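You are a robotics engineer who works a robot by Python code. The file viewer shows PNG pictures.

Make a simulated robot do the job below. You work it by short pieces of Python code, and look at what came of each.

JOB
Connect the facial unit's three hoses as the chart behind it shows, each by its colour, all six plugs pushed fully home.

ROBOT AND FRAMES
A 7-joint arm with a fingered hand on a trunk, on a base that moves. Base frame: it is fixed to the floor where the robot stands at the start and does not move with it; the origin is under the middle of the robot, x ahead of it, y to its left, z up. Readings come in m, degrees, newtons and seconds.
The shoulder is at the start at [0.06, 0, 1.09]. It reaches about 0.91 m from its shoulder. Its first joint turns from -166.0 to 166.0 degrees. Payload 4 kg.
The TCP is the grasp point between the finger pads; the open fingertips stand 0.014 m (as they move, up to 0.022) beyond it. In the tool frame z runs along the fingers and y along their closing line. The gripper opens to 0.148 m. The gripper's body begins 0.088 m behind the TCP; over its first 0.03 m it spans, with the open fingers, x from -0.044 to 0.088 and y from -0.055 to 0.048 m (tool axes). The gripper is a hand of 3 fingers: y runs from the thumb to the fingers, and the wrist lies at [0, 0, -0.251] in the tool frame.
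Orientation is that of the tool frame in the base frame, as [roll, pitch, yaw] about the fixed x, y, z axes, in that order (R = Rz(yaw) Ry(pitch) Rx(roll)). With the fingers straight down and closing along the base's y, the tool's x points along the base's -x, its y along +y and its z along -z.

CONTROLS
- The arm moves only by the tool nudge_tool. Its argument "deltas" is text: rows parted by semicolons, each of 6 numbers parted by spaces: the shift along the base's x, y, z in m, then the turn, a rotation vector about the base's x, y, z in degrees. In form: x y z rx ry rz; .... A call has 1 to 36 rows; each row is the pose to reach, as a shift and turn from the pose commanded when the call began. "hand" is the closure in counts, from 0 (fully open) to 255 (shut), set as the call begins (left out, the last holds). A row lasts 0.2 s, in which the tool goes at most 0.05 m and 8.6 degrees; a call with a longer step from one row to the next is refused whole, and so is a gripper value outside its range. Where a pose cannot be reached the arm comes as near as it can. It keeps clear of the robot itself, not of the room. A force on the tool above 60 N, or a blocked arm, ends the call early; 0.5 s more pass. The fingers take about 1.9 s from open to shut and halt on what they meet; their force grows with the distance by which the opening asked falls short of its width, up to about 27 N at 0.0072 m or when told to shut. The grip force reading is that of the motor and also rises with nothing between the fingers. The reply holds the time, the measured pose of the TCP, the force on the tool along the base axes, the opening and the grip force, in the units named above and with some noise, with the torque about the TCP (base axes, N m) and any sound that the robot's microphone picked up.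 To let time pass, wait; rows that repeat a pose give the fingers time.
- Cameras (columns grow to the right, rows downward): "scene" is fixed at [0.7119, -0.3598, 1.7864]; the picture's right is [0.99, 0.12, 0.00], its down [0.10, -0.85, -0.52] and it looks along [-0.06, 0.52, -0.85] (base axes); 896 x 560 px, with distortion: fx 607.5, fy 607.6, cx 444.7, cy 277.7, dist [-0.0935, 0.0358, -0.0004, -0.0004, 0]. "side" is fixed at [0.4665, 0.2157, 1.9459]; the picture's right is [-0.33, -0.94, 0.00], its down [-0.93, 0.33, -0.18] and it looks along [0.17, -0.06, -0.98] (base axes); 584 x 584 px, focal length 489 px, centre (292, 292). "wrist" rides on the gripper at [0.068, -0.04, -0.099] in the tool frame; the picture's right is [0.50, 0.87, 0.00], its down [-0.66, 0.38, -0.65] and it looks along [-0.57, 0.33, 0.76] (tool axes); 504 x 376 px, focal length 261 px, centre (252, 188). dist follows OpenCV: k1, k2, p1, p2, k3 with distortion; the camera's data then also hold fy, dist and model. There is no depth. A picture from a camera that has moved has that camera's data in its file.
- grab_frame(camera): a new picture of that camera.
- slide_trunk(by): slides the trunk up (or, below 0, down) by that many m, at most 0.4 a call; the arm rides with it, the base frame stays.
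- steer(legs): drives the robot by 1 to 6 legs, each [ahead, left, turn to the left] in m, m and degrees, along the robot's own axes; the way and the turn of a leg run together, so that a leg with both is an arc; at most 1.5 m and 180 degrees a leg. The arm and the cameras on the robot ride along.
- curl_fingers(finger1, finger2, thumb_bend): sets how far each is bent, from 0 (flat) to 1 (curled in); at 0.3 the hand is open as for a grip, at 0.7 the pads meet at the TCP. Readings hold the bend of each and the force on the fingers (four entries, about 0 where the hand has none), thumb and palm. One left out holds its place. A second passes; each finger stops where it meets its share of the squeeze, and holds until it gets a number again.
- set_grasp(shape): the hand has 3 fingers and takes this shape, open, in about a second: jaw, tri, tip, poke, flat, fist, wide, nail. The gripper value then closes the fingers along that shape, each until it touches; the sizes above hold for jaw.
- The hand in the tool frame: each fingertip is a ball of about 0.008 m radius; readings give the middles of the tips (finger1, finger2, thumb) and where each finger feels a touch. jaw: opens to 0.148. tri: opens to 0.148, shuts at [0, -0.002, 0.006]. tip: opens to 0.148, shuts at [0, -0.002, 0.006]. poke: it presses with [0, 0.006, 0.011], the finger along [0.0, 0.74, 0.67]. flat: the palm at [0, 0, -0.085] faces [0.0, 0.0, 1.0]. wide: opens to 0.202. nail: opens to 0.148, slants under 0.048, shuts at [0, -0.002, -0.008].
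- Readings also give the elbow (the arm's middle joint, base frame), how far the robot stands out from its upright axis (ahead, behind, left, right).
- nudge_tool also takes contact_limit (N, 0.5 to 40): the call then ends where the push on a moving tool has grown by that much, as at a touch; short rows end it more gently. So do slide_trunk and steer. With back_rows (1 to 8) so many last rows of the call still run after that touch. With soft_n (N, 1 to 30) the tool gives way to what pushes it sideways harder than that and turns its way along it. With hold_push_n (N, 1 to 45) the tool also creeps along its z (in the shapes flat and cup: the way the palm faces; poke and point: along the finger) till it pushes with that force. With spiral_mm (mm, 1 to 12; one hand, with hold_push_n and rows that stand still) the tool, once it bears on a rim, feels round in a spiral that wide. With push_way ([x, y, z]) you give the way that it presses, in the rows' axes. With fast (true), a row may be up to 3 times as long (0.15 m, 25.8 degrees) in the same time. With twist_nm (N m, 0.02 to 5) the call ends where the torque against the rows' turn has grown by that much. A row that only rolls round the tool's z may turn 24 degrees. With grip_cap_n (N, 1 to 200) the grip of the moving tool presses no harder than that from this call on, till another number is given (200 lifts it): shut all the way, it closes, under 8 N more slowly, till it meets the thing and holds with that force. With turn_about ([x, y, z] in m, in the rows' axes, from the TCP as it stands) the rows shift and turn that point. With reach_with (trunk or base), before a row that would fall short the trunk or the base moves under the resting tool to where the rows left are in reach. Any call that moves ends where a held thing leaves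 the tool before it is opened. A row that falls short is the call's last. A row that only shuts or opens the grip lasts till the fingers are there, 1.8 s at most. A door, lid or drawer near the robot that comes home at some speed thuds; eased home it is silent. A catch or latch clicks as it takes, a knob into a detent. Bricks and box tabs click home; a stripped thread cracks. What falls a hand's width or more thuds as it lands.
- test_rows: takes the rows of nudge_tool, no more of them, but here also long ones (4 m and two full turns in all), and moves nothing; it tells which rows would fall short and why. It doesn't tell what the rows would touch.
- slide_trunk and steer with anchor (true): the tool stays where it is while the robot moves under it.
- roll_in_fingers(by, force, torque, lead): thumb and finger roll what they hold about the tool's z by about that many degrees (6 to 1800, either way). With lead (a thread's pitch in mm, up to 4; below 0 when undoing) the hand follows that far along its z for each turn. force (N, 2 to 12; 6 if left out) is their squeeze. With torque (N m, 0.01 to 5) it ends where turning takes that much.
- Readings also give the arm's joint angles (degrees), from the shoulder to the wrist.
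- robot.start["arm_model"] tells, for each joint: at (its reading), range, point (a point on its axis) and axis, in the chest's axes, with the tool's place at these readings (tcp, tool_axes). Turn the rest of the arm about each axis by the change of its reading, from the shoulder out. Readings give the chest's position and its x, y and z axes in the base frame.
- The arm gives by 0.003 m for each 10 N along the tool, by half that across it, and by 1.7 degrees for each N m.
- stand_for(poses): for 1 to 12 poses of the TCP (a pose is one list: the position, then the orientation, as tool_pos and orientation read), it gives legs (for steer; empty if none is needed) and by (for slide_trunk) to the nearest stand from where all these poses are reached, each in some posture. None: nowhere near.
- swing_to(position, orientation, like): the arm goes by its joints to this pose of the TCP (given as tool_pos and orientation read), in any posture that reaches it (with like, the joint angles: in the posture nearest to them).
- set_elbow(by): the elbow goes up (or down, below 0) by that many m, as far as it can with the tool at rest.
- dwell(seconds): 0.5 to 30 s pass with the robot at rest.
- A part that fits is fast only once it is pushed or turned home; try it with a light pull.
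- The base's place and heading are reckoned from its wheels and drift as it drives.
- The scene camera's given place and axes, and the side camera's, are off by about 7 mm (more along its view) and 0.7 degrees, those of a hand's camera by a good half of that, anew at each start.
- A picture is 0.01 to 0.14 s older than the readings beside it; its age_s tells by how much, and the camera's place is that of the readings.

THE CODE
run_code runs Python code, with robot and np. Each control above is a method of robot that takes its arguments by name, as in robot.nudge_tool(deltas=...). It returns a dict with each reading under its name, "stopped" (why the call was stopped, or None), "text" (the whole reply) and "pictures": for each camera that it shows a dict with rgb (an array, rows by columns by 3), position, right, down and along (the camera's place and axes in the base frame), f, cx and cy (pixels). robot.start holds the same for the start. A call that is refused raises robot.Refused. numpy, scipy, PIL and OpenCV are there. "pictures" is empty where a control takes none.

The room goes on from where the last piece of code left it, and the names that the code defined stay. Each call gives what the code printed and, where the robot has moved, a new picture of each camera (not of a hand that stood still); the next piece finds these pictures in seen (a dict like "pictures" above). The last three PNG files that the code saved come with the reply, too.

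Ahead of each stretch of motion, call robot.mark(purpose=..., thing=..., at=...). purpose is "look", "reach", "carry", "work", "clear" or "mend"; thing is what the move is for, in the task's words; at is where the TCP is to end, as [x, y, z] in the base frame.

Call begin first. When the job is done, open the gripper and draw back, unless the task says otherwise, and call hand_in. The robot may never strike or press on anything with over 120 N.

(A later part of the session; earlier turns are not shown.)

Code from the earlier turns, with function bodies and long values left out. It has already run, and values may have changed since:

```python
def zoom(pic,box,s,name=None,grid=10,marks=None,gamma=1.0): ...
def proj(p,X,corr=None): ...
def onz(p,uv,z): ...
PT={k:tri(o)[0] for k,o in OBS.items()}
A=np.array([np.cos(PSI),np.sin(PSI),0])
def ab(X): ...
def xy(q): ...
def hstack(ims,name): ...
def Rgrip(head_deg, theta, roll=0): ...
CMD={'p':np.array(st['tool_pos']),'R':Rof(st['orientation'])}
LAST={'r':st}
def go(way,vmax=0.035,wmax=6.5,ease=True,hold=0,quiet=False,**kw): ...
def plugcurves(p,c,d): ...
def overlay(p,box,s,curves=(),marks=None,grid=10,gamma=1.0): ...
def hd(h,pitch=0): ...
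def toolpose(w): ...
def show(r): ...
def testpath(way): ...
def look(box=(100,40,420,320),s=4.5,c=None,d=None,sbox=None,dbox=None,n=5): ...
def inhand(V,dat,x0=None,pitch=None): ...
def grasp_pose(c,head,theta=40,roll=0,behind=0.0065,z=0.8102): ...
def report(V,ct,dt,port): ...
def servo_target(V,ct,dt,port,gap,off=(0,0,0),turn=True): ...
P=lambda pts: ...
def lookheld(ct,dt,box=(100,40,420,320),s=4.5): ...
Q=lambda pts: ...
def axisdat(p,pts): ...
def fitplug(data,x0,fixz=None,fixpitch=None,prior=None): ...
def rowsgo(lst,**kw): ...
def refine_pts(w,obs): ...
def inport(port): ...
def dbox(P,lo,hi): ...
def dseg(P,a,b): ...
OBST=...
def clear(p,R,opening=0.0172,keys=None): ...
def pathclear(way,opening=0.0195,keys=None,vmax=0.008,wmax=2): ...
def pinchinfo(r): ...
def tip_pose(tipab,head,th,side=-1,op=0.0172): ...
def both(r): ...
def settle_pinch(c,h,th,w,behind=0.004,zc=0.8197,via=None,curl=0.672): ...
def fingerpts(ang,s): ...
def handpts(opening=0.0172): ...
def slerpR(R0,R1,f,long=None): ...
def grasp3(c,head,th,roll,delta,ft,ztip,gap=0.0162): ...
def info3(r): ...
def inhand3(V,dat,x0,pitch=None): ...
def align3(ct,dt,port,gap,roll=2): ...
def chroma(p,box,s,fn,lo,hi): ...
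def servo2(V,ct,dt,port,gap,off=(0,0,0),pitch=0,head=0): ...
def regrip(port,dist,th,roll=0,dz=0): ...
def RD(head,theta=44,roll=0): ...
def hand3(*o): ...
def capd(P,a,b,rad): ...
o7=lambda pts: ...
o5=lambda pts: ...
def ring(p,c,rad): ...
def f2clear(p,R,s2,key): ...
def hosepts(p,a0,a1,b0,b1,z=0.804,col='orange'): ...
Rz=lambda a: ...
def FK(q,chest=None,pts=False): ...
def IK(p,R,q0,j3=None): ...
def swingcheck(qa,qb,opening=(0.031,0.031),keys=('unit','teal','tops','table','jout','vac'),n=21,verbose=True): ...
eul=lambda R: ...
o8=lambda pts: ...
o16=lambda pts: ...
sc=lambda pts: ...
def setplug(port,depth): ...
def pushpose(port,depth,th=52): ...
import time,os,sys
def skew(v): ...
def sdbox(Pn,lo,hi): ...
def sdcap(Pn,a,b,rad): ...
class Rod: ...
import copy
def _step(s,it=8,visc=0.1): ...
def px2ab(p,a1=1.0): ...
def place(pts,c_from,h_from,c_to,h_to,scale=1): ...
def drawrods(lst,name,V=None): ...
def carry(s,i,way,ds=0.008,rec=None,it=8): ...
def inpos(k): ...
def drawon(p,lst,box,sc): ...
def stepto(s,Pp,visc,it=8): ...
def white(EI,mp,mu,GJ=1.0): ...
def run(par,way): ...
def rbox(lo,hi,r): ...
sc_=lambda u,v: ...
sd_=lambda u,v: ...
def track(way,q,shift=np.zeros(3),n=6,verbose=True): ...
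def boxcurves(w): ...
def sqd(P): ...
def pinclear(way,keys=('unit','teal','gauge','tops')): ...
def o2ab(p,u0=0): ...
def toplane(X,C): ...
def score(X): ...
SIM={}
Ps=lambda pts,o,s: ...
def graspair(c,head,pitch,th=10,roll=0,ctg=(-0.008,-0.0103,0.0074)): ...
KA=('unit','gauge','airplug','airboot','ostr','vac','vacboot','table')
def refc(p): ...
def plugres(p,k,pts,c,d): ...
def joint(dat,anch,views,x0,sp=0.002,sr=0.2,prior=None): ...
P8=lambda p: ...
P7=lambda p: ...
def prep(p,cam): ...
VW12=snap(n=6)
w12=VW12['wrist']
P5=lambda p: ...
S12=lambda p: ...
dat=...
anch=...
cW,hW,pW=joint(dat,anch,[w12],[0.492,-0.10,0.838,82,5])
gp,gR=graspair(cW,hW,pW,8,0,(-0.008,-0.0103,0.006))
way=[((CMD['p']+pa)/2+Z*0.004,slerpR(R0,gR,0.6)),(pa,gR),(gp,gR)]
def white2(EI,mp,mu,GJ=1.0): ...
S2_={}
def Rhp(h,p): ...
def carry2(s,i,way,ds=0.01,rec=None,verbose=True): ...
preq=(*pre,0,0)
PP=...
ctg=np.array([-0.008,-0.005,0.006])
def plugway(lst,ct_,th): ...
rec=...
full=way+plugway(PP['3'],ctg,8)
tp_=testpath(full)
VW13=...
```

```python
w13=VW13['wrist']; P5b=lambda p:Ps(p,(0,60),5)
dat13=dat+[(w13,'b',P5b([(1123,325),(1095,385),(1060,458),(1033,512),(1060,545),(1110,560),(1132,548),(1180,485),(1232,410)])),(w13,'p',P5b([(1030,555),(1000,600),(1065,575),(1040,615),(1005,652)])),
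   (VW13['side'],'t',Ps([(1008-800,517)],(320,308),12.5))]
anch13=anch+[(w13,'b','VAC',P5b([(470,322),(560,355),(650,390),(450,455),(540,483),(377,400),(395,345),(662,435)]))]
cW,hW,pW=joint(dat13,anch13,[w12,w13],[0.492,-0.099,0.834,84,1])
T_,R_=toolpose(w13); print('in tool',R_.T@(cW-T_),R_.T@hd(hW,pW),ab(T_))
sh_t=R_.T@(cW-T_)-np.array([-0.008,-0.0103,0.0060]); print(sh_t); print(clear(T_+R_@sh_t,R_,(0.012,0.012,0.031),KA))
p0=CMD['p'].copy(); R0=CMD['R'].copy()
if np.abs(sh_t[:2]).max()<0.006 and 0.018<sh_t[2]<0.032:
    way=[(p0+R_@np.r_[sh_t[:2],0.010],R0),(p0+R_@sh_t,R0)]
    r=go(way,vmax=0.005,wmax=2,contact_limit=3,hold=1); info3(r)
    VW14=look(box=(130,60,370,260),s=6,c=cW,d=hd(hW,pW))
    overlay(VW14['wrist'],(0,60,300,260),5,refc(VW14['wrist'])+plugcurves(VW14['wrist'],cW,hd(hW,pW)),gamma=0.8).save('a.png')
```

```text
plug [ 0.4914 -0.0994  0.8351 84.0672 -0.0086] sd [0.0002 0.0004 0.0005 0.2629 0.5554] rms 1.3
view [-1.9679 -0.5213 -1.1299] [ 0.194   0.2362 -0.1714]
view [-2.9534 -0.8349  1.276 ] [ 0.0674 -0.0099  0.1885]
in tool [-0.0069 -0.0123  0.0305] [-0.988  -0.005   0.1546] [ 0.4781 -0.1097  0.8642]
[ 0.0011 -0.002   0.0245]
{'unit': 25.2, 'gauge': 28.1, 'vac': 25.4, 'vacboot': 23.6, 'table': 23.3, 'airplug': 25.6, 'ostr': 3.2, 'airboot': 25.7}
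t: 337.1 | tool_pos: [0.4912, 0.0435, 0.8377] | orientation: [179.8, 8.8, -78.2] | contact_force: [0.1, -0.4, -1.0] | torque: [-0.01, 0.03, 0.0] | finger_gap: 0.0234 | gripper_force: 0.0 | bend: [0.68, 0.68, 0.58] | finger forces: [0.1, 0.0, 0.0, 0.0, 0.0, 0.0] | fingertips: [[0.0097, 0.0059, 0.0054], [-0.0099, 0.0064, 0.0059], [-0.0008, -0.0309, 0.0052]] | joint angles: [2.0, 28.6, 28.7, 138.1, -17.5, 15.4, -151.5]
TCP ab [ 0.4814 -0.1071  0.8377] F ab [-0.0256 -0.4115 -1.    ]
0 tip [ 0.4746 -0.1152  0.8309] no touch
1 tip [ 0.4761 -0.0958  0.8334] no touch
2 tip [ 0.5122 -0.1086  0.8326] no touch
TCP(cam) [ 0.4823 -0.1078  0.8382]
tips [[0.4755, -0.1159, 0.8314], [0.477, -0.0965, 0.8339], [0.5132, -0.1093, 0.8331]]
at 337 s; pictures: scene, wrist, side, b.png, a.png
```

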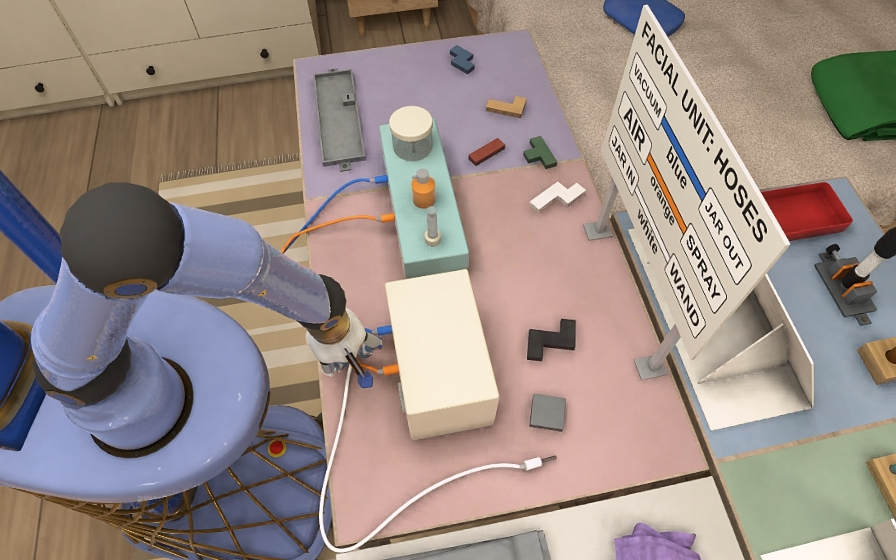

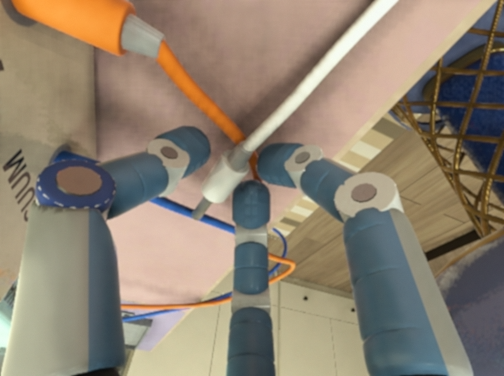

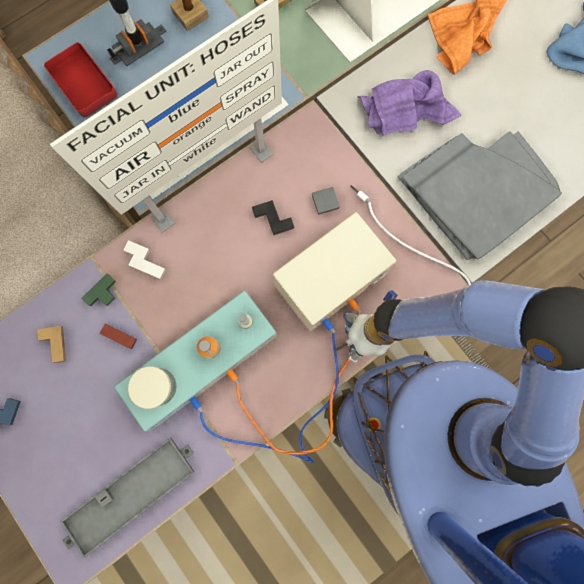

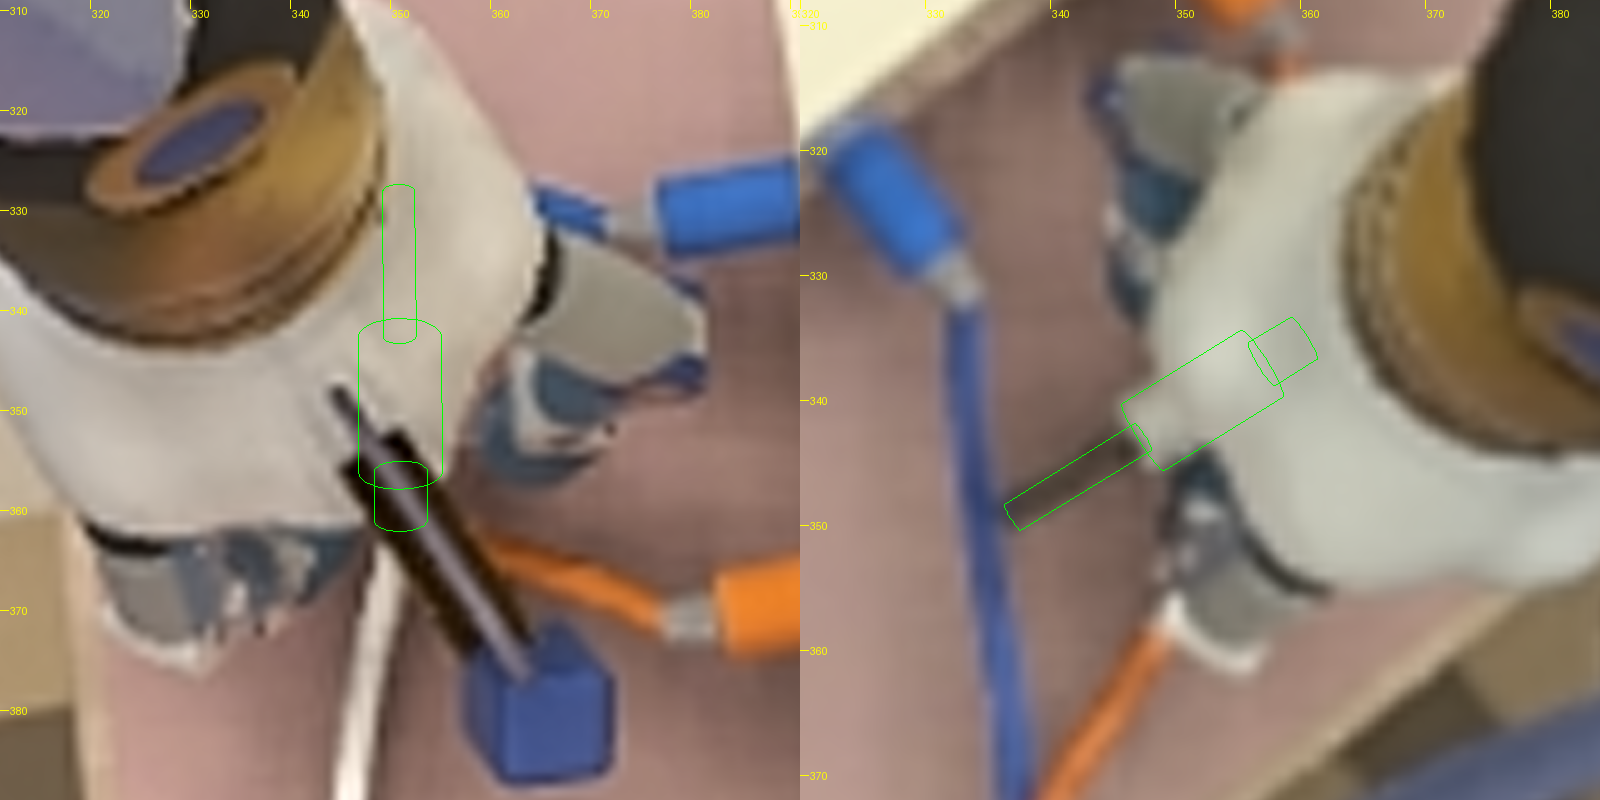

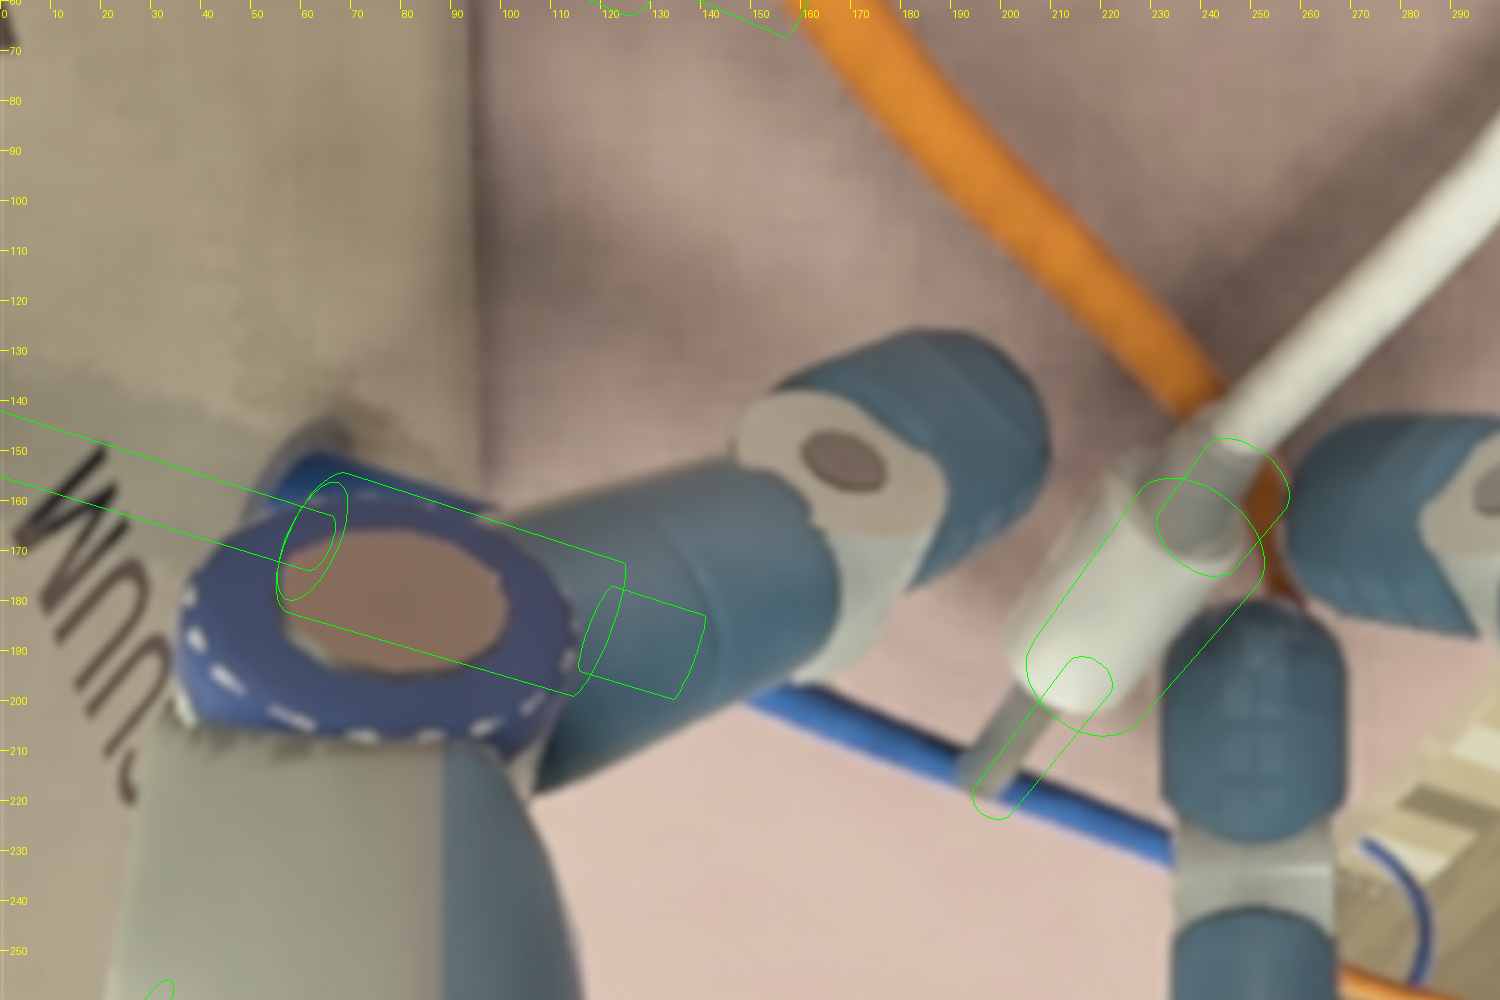

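```python
w14=VW14['wrist']
hstack([overlay(w14,(0,0,180,70),5,refc(w14),gamma=0.8)],'a.png')
overlay(w14,(180,120,290,230),11,plugcurves(w14,cW,hd(hW,pW))[:0],gamma=1.2).save('b.png')
```

```text
at 337 s; pictures: a.png, b.png
```

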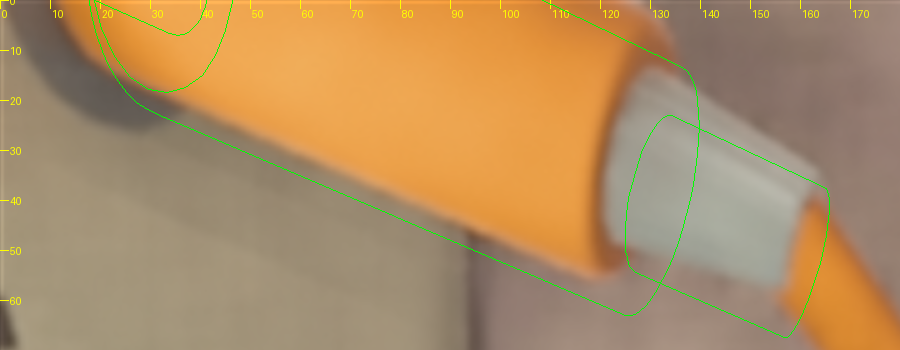

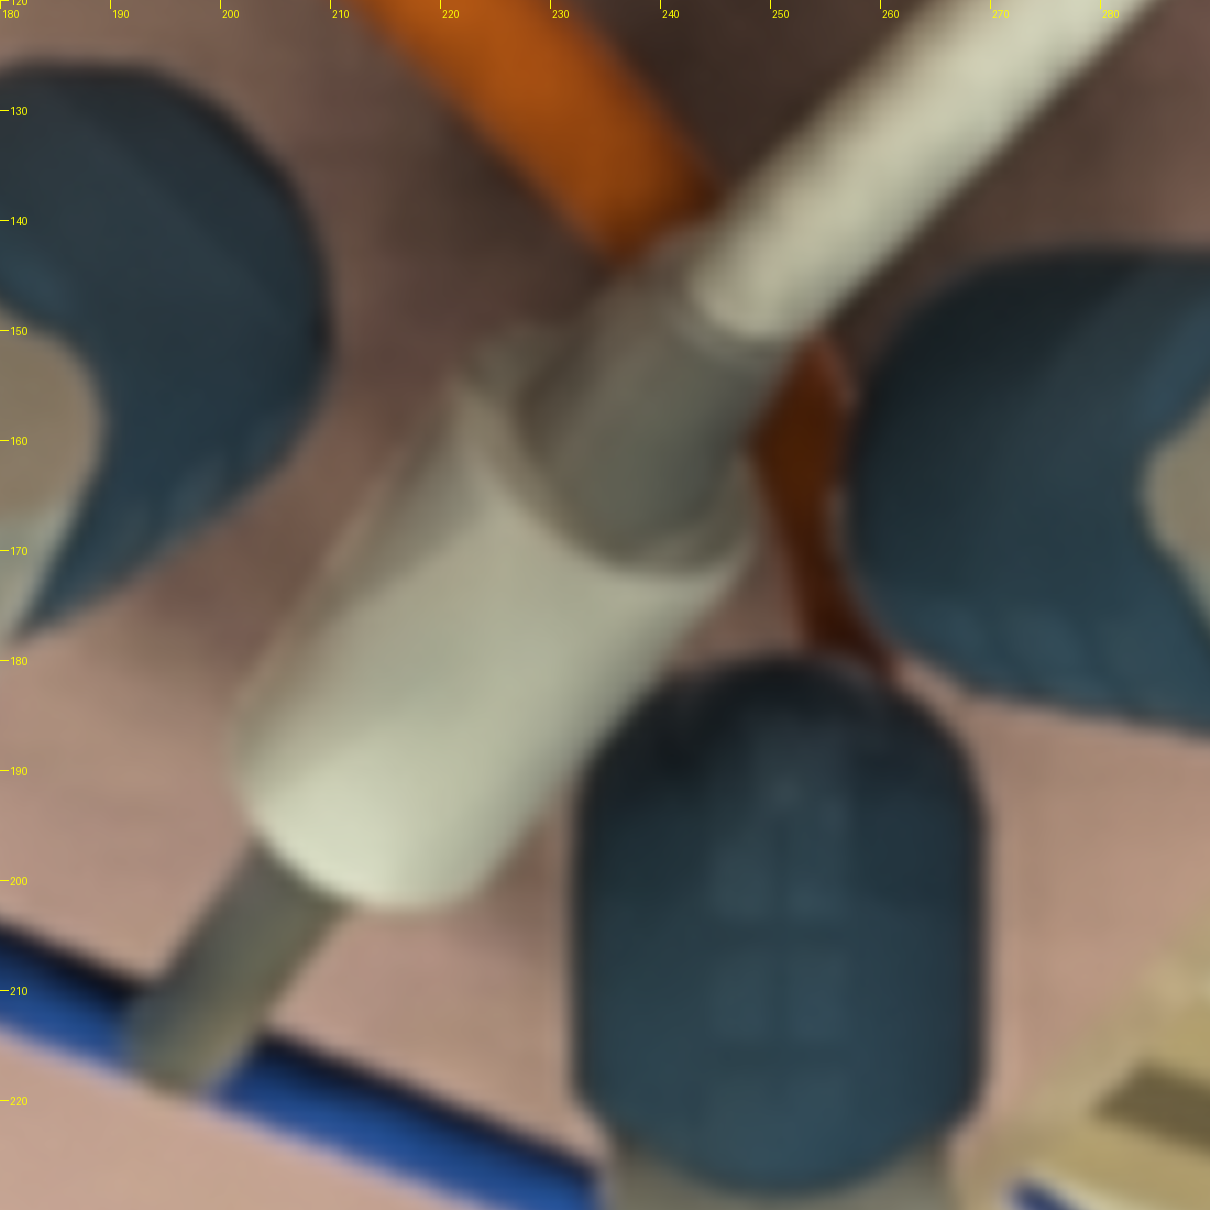

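```python
P11=lambda p:Ps(p,(180,120),11)
dat14=dat13+[(w14,'b',P11([(440,395),(370,500),(290,622),(228,745),(255,830),(340,895),(420,912),(480,890),(545,808),(690,645),(748,555)])),(w14,'p',P11([(235,872),(175,960),(335,935),(270,1025),(180,1098)]))]
anch14=anch13+[(w14,'b','AIR',Ps([(55,10),(95,62),(200,113),(350,178),(500,243),(595,277),(665,22)],(0,0),5)),(w14,'b','VAC',P5b([(322,453),(400,473),(470,497),(282,490)]))]
cW,hW,pW=joint(dat14,anch14,[w12,w13,w14],[0.492,-0.099,0.834,84,1])
for ww in (w13,w14):
    T_,R_=toolpose(ww); print('in tool',R_.T@(cW-T_),R_.T@hd(hW,pW),ab(T_))
```

```text
plug [ 0.4923 -0.0991  0.8346 84.336   0.1788] sd [0.0002 0.0004 0.0004 0.2115 0.4282] rms 1.37
view [-1.114  -0.6243 -1.325 ] [ 0.2537  0.3576 -0.1952]
view [-2.0912  0.3644 -0.0584] [ 0.1079 -0.0273  0.3128]
view [-1.6932  0.8891  0.0569] [ 0.2479  0.2677 -0.0225]
in tool [-0.0061 -0.0125  0.0295] [-0.9884 -0.0025  0.152 ] [ 0.4788 -0.1085  0.8629]
in tool [-0.0077 -0.0111  0.0054] [-0.9876  0.0024  0.157 ] [ 0.4804 -0.1064  0.8388]
at 337 s; pictures: none, as the robot has not moved
```

```python
r=robot.curl_fingers(thumb_bend=0.675); LAST['r']=r; show(r); info3(r)
```

```text
t: 338.3 | tool_pos: [0.4913, 0.0435, 0.8378] | orientation: [179.8, 8.8, -78.2] | contact_force: [-0.5, -0.8, -0.7] | mean force: [-0.29, -0.06, 0.12] | torque: [-0.02, -0.03, -0.01] | finger_gap: 0.0103 | gripper_force: 15.0 | bend: [0.67, 0.67, 0.67] | finger forces: [5.7, 9.0, 0.1, 0.0, 15.6, 0.0] | fingertips: [[0.0105, 0.0061, 0.0071], [-0.0108, 0.0066, 0.0063], [-0.0007, -0.0173, 0.007]] | touch: [[0.01, 0.0007, 0.0059], [-0.0098, 0.0022, 0.0072], [0.0003, -0.0129, 0.0066]] | joint angles: [2.0, 28.6, 28.7, 138.1, -17.5, 15.4, -151.5]
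TCP ab [ 0.4815 -0.1071  0.8378] F ab [-0.2946  0.0305  0.12  ]
0 tip [ 0.4744 -0.1157  0.8292] touch [ 0.4798 -0.116   0.8304] touch-tip tool [-0.5 -5.4 -1.2] up 1.2
1 tip [ 0.476  -0.0948  0.8332] touch [ 0.4803 -0.0961  0.8322] touch-tip tool [ 1.  -4.4  0.9] up -1.1
2 tip [ 0.4988 -0.1071  0.8309] touch [ 0.4943 -0.1077  0.8312] touch-tip tool [ 1.   4.4 -0.4] up 0.3
at 338 s; pictures: scene, wrist, side
```

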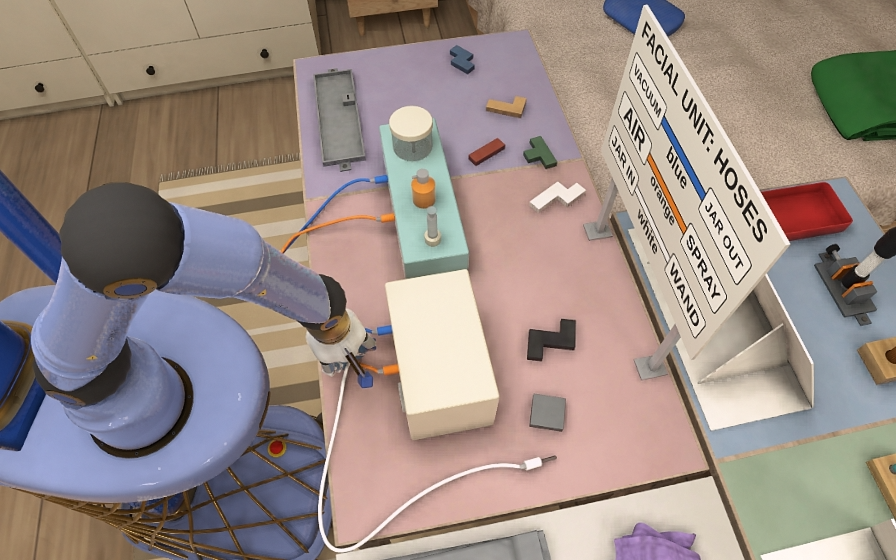

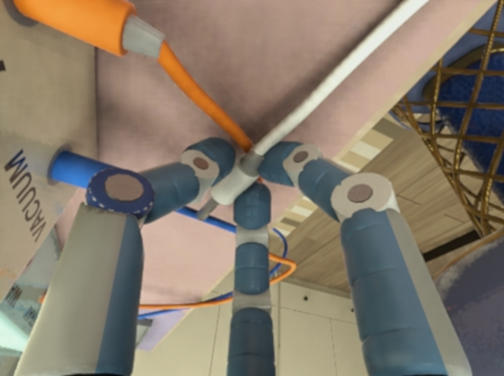

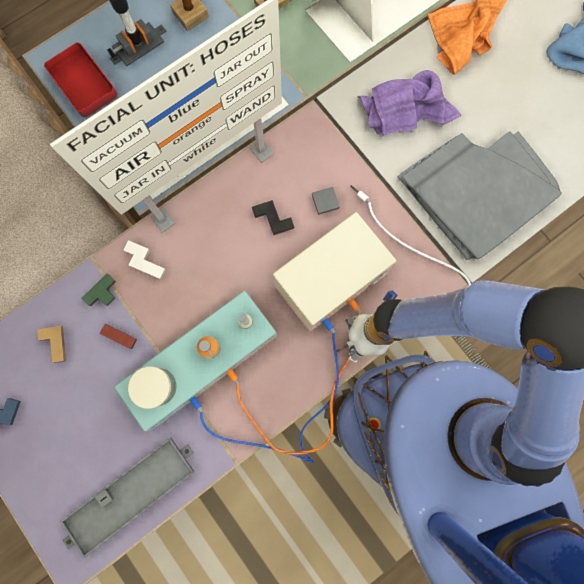

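```python
ct=np.array([-0.0077,-0.0055,0.0062]); dt=np.array([-0.988,-0.02,0.15]); dt/=np.linalg.norm(dt)
wayL=plugway(PP['3'][:4],ct,8.7); wayL=[(CMD['p']+xy([0,-0.002,0.012]),CMD['R'])]+wayL
tp_=testpath(wayL+plugway(PP['3'][4:],ct,8.7)); cl=pathclear(wayL,(0.0125,0.0125,0.017),('unit','gauge','table')); pc=pinclear(wayL,('unit','gauge')); print(tp_,cl,pc)
if 'every row' in tp_ and min(cl.values())>8 and min(pc.values())>8:
    robot.mark(purpose='mend',thing='white hose, caught in the gap at the table corner',at=[float(x) for x in wayL[-1][0]])
    r=go(wayL,vmax=0.022,wmax=5); info3(r)
```

```text
every row is in reach {'unit': 29.1, 'gauge': 29.0, 'table': 30.6} {'unit': 51.3, 'gauge': 83.3}
t: 342.2 | tool_pos: [0.533, -0.1067, 1.0847] | orientation: [179.6, 28.8, -142.4] | contact_force: [0.8, 0.2, -0.3] | torque: [-0.01, -0.04, 0.0] | finger_gap: 0.0102 | gripper_force: 15.6 | bend: [0.68, 0.69, 0.66] | finger forces: [5.0, 9.8, 0.0, 0.0, 16.0, 0.1] | fingertips: [[0.0112, 0.003, 0.006], [-0.0099, 0.0057, 0.0059], [0.0003, -0.0194, 0.0075]] | touch: [[0.0103, -0.0023, 0.0045], [-0.0085, 0.0, 0.006], [0.0, -0.0145, 0.0074]] | joint angles: [133.5, 32.2, 134.6, 138.1, -8.0, 42.0, -121.9]
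TCP ab [ 0.4758 -0.2629  1.0847] F ab [ 0.823  -0.0513 -0.3   ]
0 tip [ 0.4682 -0.2624  1.0741] touch [ 0.4701 -0.2673  1.0758] touch-tip tool [-0.9 -5.3 -1.5] up 1.7
1 tip [ 0.4846 -0.2535  1.0843] touch [ 0.4855 -0.2593  1.0835] touch-tip tool [ 1.4 -5.7  0.1] up -0.8
2 tip [ 0.4856 -0.2799  1.0779] touch [ 0.4841 -0.2752  1.0781] touch-tip tool [-0.3  4.9 -0.1] up 0.3
at 342 s; pictures: scene, wrist, side
```

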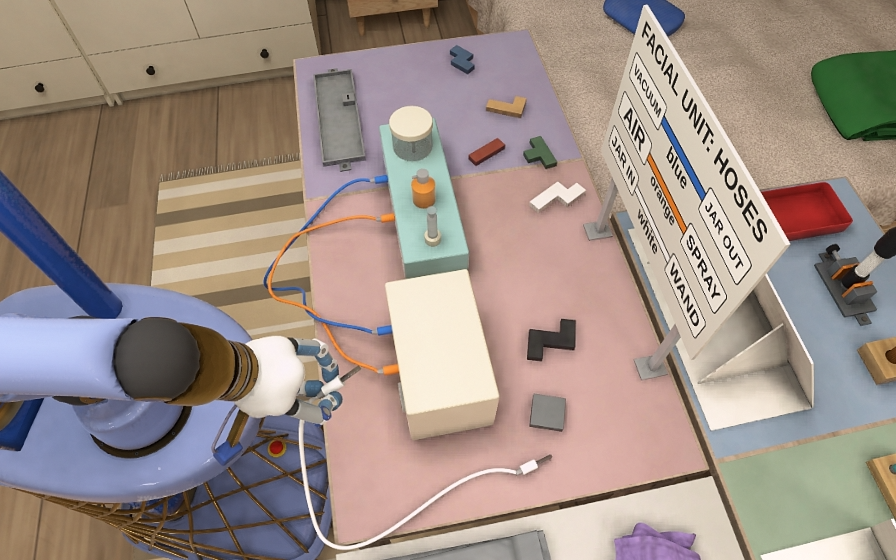

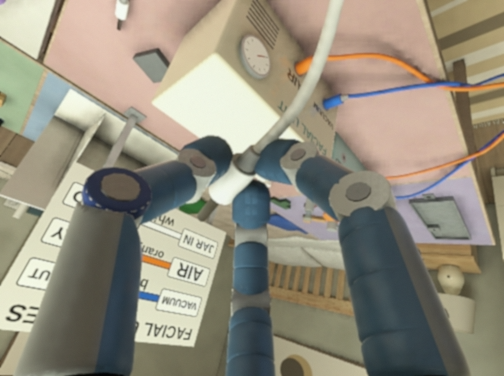

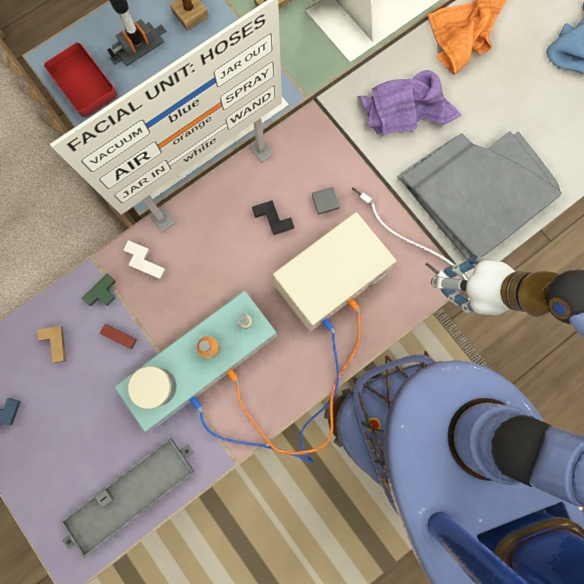

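```python
sc=prep(seen['scene'],'scene')
hstack([zoom(VW12['scene'],(290,480,400,560),7),zoom(sc,(290,480,400,560),7)],'a.png')
rest=plugway(PP['3'][4:],ct,8.7)
ins=align3(ct,dt,PT['WAND'],-0.014,0); pp,Rr=pushpose('WAND',0.012)
print(testpath(rest+[ins,(pp,Rr),(pp+A*0.022,Rr)]))
qs=track(rest+[ins,(pp,Rr),(pp+A*0.022,Rr)],np.array(LAST['r']['joint angles'],float))
```

```text
every row is in reach
[ 0.486 -0.238  1.117] [ 134.4   31.7  142.7  133.2   -6.8   47.3 -115.7] err 0 reach 0.478
[ 0.504 -0.119  1.077] [116.   22.8 147.  135.8 -11.2  39.6 -95.1] err 0 reach 0.437
[ 0.51  -0.008  0.974] [101.3  -4.  147.  133.6  -0.6  26.5 -81.1] err 0 reach 0.404
[0.526 0.06  0.88 ] [ 96.5 -29.6 147.  121.7  23.6  25.4 -78.1] err 0 reach 0.43
[0.543 0.074 0.846] [ 97.9 -38.4 147.  115.2  32.1  27.8 -79.4] err 0 reach 0.458
[0.57  0.073 0.846] [100.9 -40.7 147.  110.6  32.7  30.3 -82.5] err 0 reach 0.483
[0.559 0.068 0.848] [ 67.1 -54.5 134.8 134.6  35.2 -23.2 -23.7] err 0 reach 0.328
[0.581 0.068 0.848] [ 71.2 -54.7 135.2 132.   32.5 -23.1 -24. ] err 0 reach 0.349
at 342 s; pictures: scene, wrist, side, a.png
```

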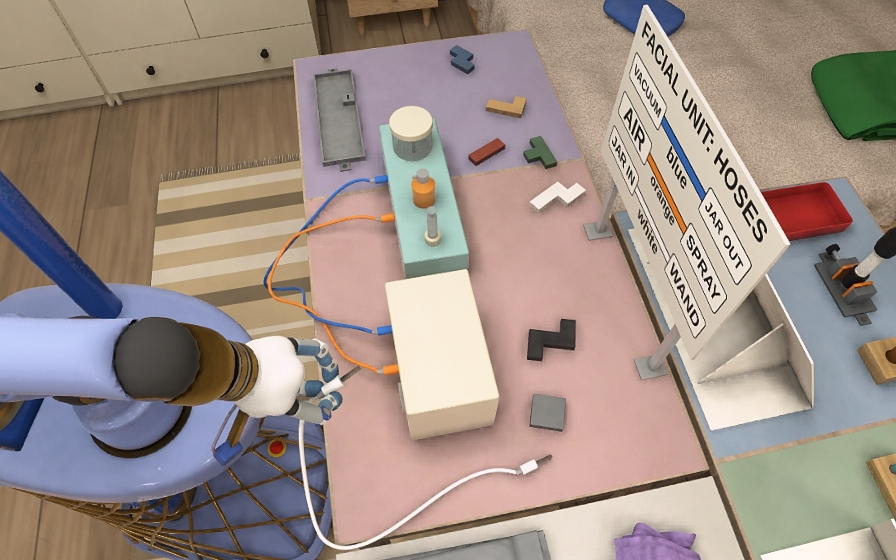

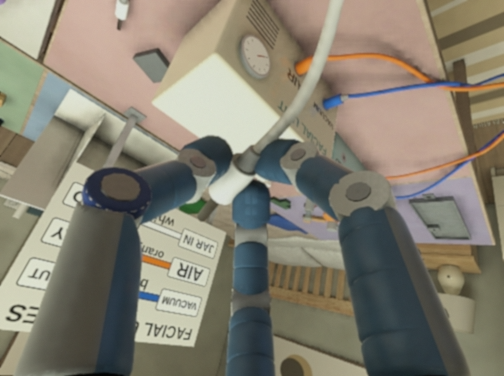

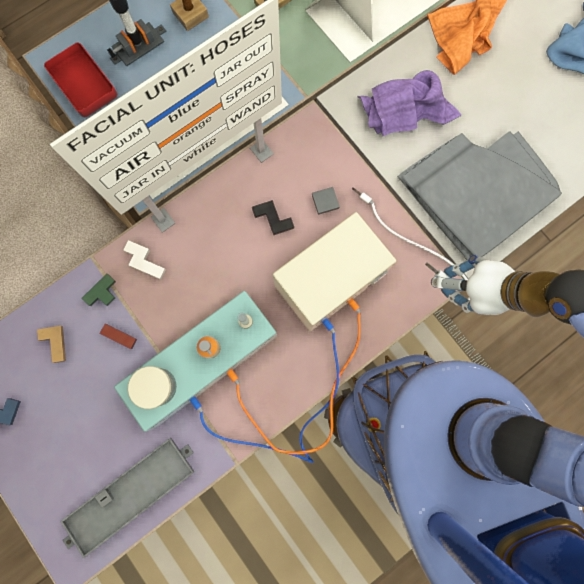

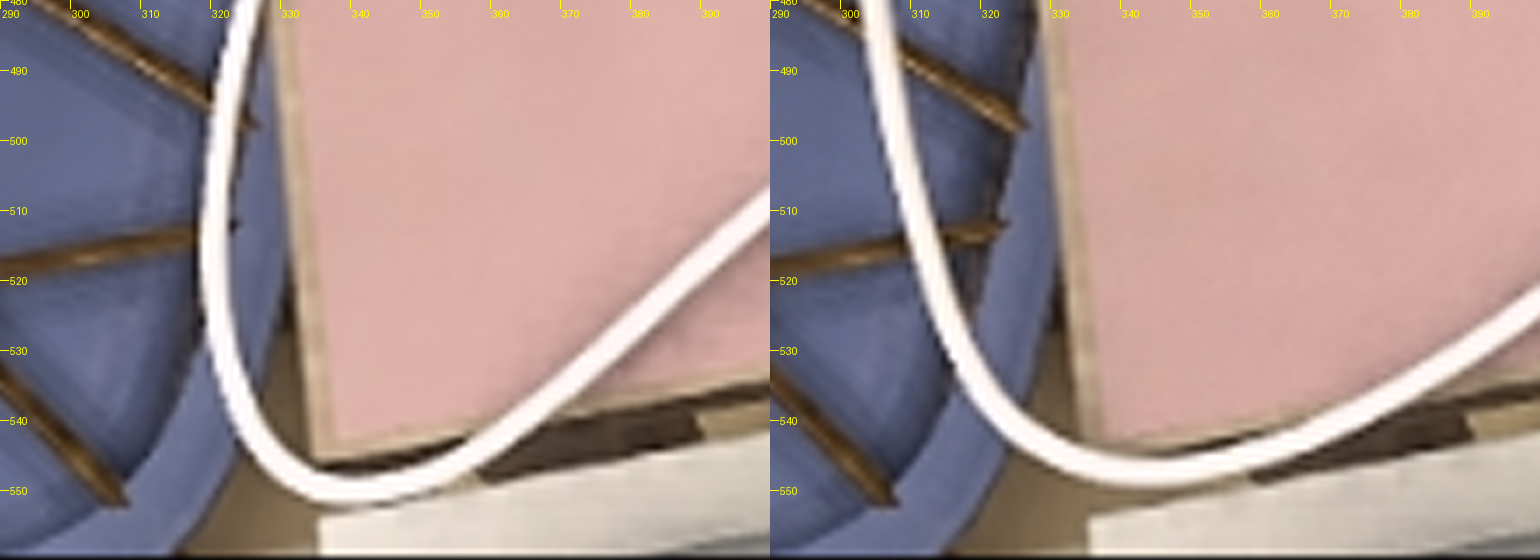

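```python
way=plugway([(0.497,-0.245,1.125,20,20)],ct,8.7)
r=go(way,vmax=0.012,wmax=3); info3(r)
```

```text
t: 344.0 | tool_pos: [0.5349, -0.0839, 1.1257] | orientation: [179.7, 28.8, -142.2] | contact_force: [-0.8, -0.3, -0.4] | torque: [-0.02, 0.01, 0.03] | finger_gap: 0.0102 | gripper_force: 16.0 | bend: [0.68, 0.69, 0.66] | finger forces: [5.3, 9.8, 0.0, 0.0, 16.0, 0.0] | fingertips: [[0.0105, 0.0034, 0.0072], [-0.0099, 0.0057, 0.0059], [0.0003, -0.0194, 0.0075]] | touch: [[0.0105, -0.002, 0.0046], [-0.0093, -0.0002, 0.0061], [0.0001, -0.0138, 0.0068]] | joint angles: [128.1, 34.9, 139.0, 132.7, -12.4, 48.9, -110.6]
TCP ab [ 0.4845 -0.2417  1.1257] F ab [-0.8533 -0.0441 -0.4   ]
0 tip [ 0.4779 -0.2405  1.1143] touch [ 0.4786 -0.246   1.1166] touch-tip tool [ 0.  -5.4 -2.6] up 2.3
1 tip [ 0.4933 -0.2324  1.1253] touch [ 0.495  -0.238   1.1248] touch-tip tool [ 0.6 -5.9  0.2] up -0.5
2 tip [ 0.4944 -0.2587  1.1189] touch [ 0.4923 -0.2535  1.1196] touch-tip tool [-0.2  5.6 -0.7] up 0.7
at 344 s; pictures: scene, wrist, side
```

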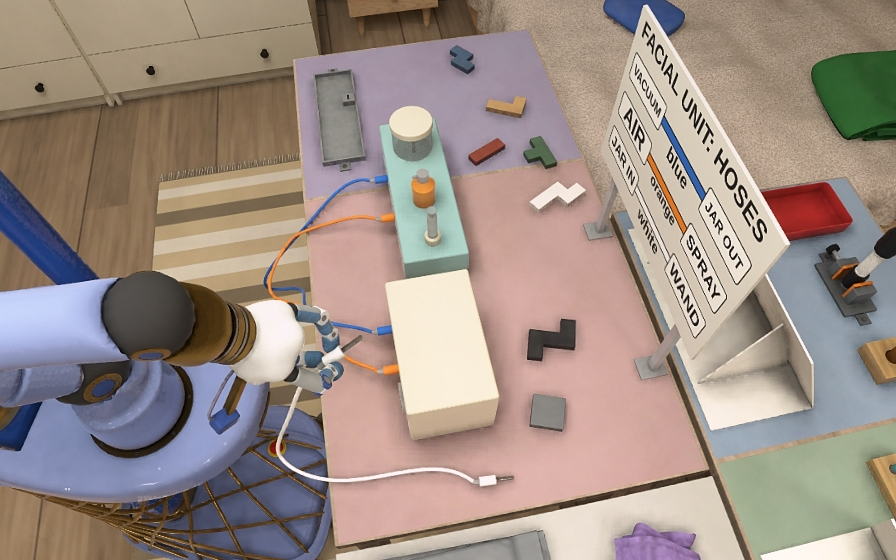

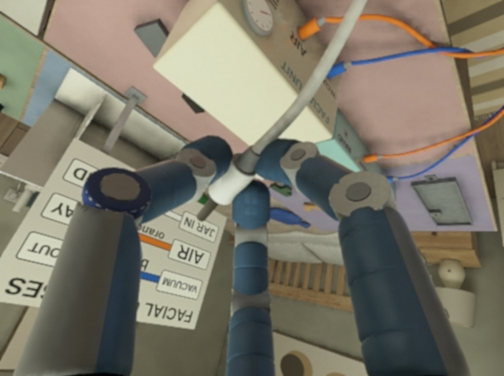

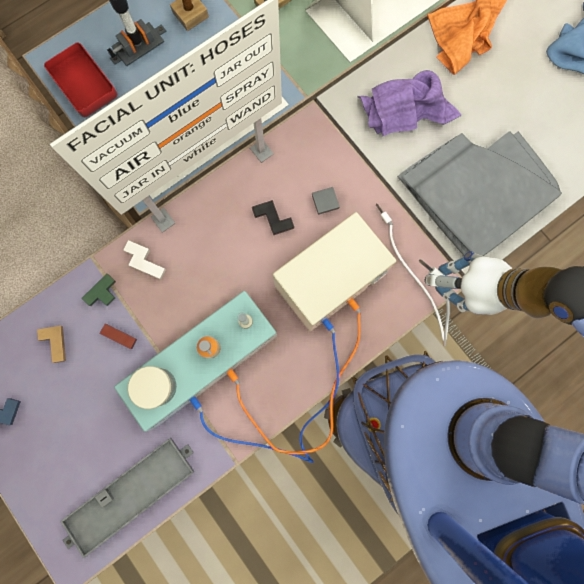

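```python
sc=prep(seen['scene'],'scene'); sd=prep(seen['side'],'side')
print('w2',ab(onz(sc,(487,481),0.8082)),ab(onz(sc,(513,478),0.8082)))
hp=np.array([(298,390),(288,415),(280,445),(281,461),(295,473),(325,479),(360,479),(400,473),(430,468),(455,472),(473,481)],float)
def score2(X):
    Y=proj(sc,xy(X)); return np.mean([min(np.linalg.norm(q-a_-np.clip((q-a_)@(b_-a_)/((b_-a_)@(b_-a_)),0,1)*(b_-a_)) for a_,b_ in zip(Y[:-1],Y[1:])) for q in hp])
t0=time.time(); S3={}
for par in [(5e-3,0.15,0.5),(8e-3,0.25,0.6),(8e-3,0.15,0.8),(4e-3,0.2,0.35),(6e-3,0.35,0.35),(1.2e-2,0.4,0.6),(3e-3,0.08,0.5)]:
    s=white2(par[0],par[1],1.0); s.mu=par[2]; carry2(s,0,PP['3'][:4],verbose=False); a1=s.plug(1); carry2(s,0,[(0.497,-0.245,1.125,20,20)],verbose=False)
    for i in range(4): s.step()
    S3[par]=s; print(par,a1.round(3),s.plug(1).round(3),score2(s.nodes()).round(1),round(time.time()-t0))
drawon(sc,[s.nodes() for s in S3.values()],(230,320,590,560),3.8).save('a.png')
```

```text
w2 [ 0.6747 -0.3538  0.8082] [ 0.7161 -0.3572  0.8082]
(0.005, 0.15, 0.5) [ 0.743 -0.33   0.808 12.805 -0.248] [ 0.724 -0.33   0.808 -3.49  -0.855] 9.3 5
(0.008, 0.25, 0.6) [ 0.728 -0.334  0.809 10.614 -5.09 ] [ 0.684 -0.331  0.809 -4.196 -4.363] 3.8 10
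(0.008, 0.15, 0.8) [ 0.723 -0.322  0.809 12.663 -5.003] [ 0.681 -0.324  0.809 -3.645 -4.817] 5.2 15
(0.004, 0.2, 0.35) [ 0.743 -0.334  0.808 12.428 -0.059] [ 0.721 -0.341  0.808 -3.78  -0.046] 8.9 20
(0.006, 0.35, 0.35) [ 0.738 -0.334  0.808 10.272 -1.602] [ 0.717 -0.331  0.808 -4.587 -0.818] 8.7 24
(0.012, 0.4, 0.6) [ 0.7   -0.333  0.809 11.355 -5.054] [ 0.666 -0.33   0.81  -2.978 -8.579] 8.0 29
(0.003, 0.08, 0.5) [ 0.753 -0.328  0.808 15.161  1.337] [ 0.736 -0.334  0.808 -3.088  0.128] 11.6 34
at 344 s; pictures: a.png
```

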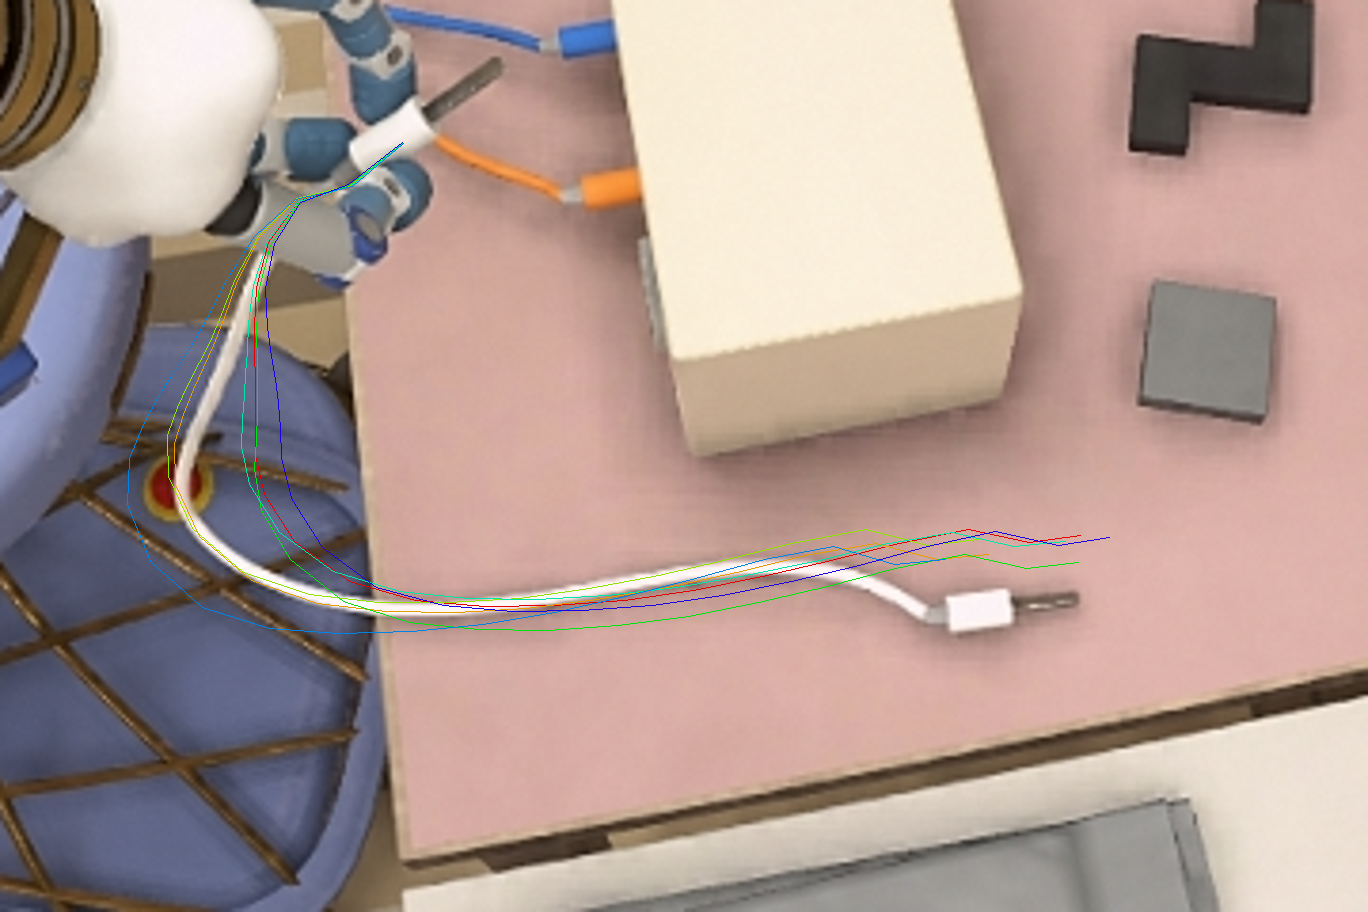

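```python
RR={'a':PP['3'][5:],
 'b':[(0.56,-0.17,1.10,25,18),(0.58,-0.06,1.03,30,10),(0.545,0.02,0.94,25,5),(0.538,0.06,0.87,5,1),preq],
 'c':[(0.58,-0.22,1.08,35,18),(0.62,-0.12,1.02,45,10),(0.57,-0.02,0.97,40,5),(0.54,0.04,0.89,20,1),preq]}
t0=time.time(); outs={}
for k in RR:
    for par in [(8e-3,0.25,0.6),(8e-3,0.15,0.8),(1.2e-2,0.4,0.6)]:
        s=copy.deepcopy(S3[par]); rec=[s.nodes()]; carry2(s,0,RR[k],rec=rec,verbose=False)
        for i in range(4): s.step()
        outs[k,par]=(s,rec); print(k,par,s.plug(1).round(3),'amin',s.nodes()[:,0].min().round(3),round(time.time()-t0))
drawrods([v[0].nodes() for v in outs.values()],'a.png'); drawrods(outs['c',(8e-3,0.25,0.6)][1],'b.png');
```

```text
a (0.008, 0.25, 0.6) [  0.668  -0.317   0.808 -26.108   0.109] amin 0.365 4
a (0.008, 0.15, 0.8) [  0.679  -0.31    0.808 -21.022   0.055] amin 0.37 8
a (0.012, 0.4, 0.6) [  0.672  -0.314   0.808 -23.241  -0.349] amin 0.364 12
b (0.008, 0.25, 0.6) [  0.674  -0.316   0.808 -24.885   0.084] amin 0.368 16
b (0.008, 0.15, 0.8) [  0.675  -0.314   0.808 -23.955  -0.083] amin 0.369 19
b (0.012, 0.4, 0.6) [  0.662  -0.318   0.808 -28.406  -0.217] amin 0.36 23
c (0.008, 0.25, 0.6) [  0.673  -0.317   0.808 -25.753   0.196] amin 0.368 27
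c (0.008, 0.15, 0.8) [  0.674  -0.315   0.808 -24.199   0.14 ] amin 0.368 30
c (0.012, 0.4, 0.6) [  0.667  -0.32    0.808 -27.793   0.029] amin 0.363 34
at 344 s; pictures: a.png, b.png
```

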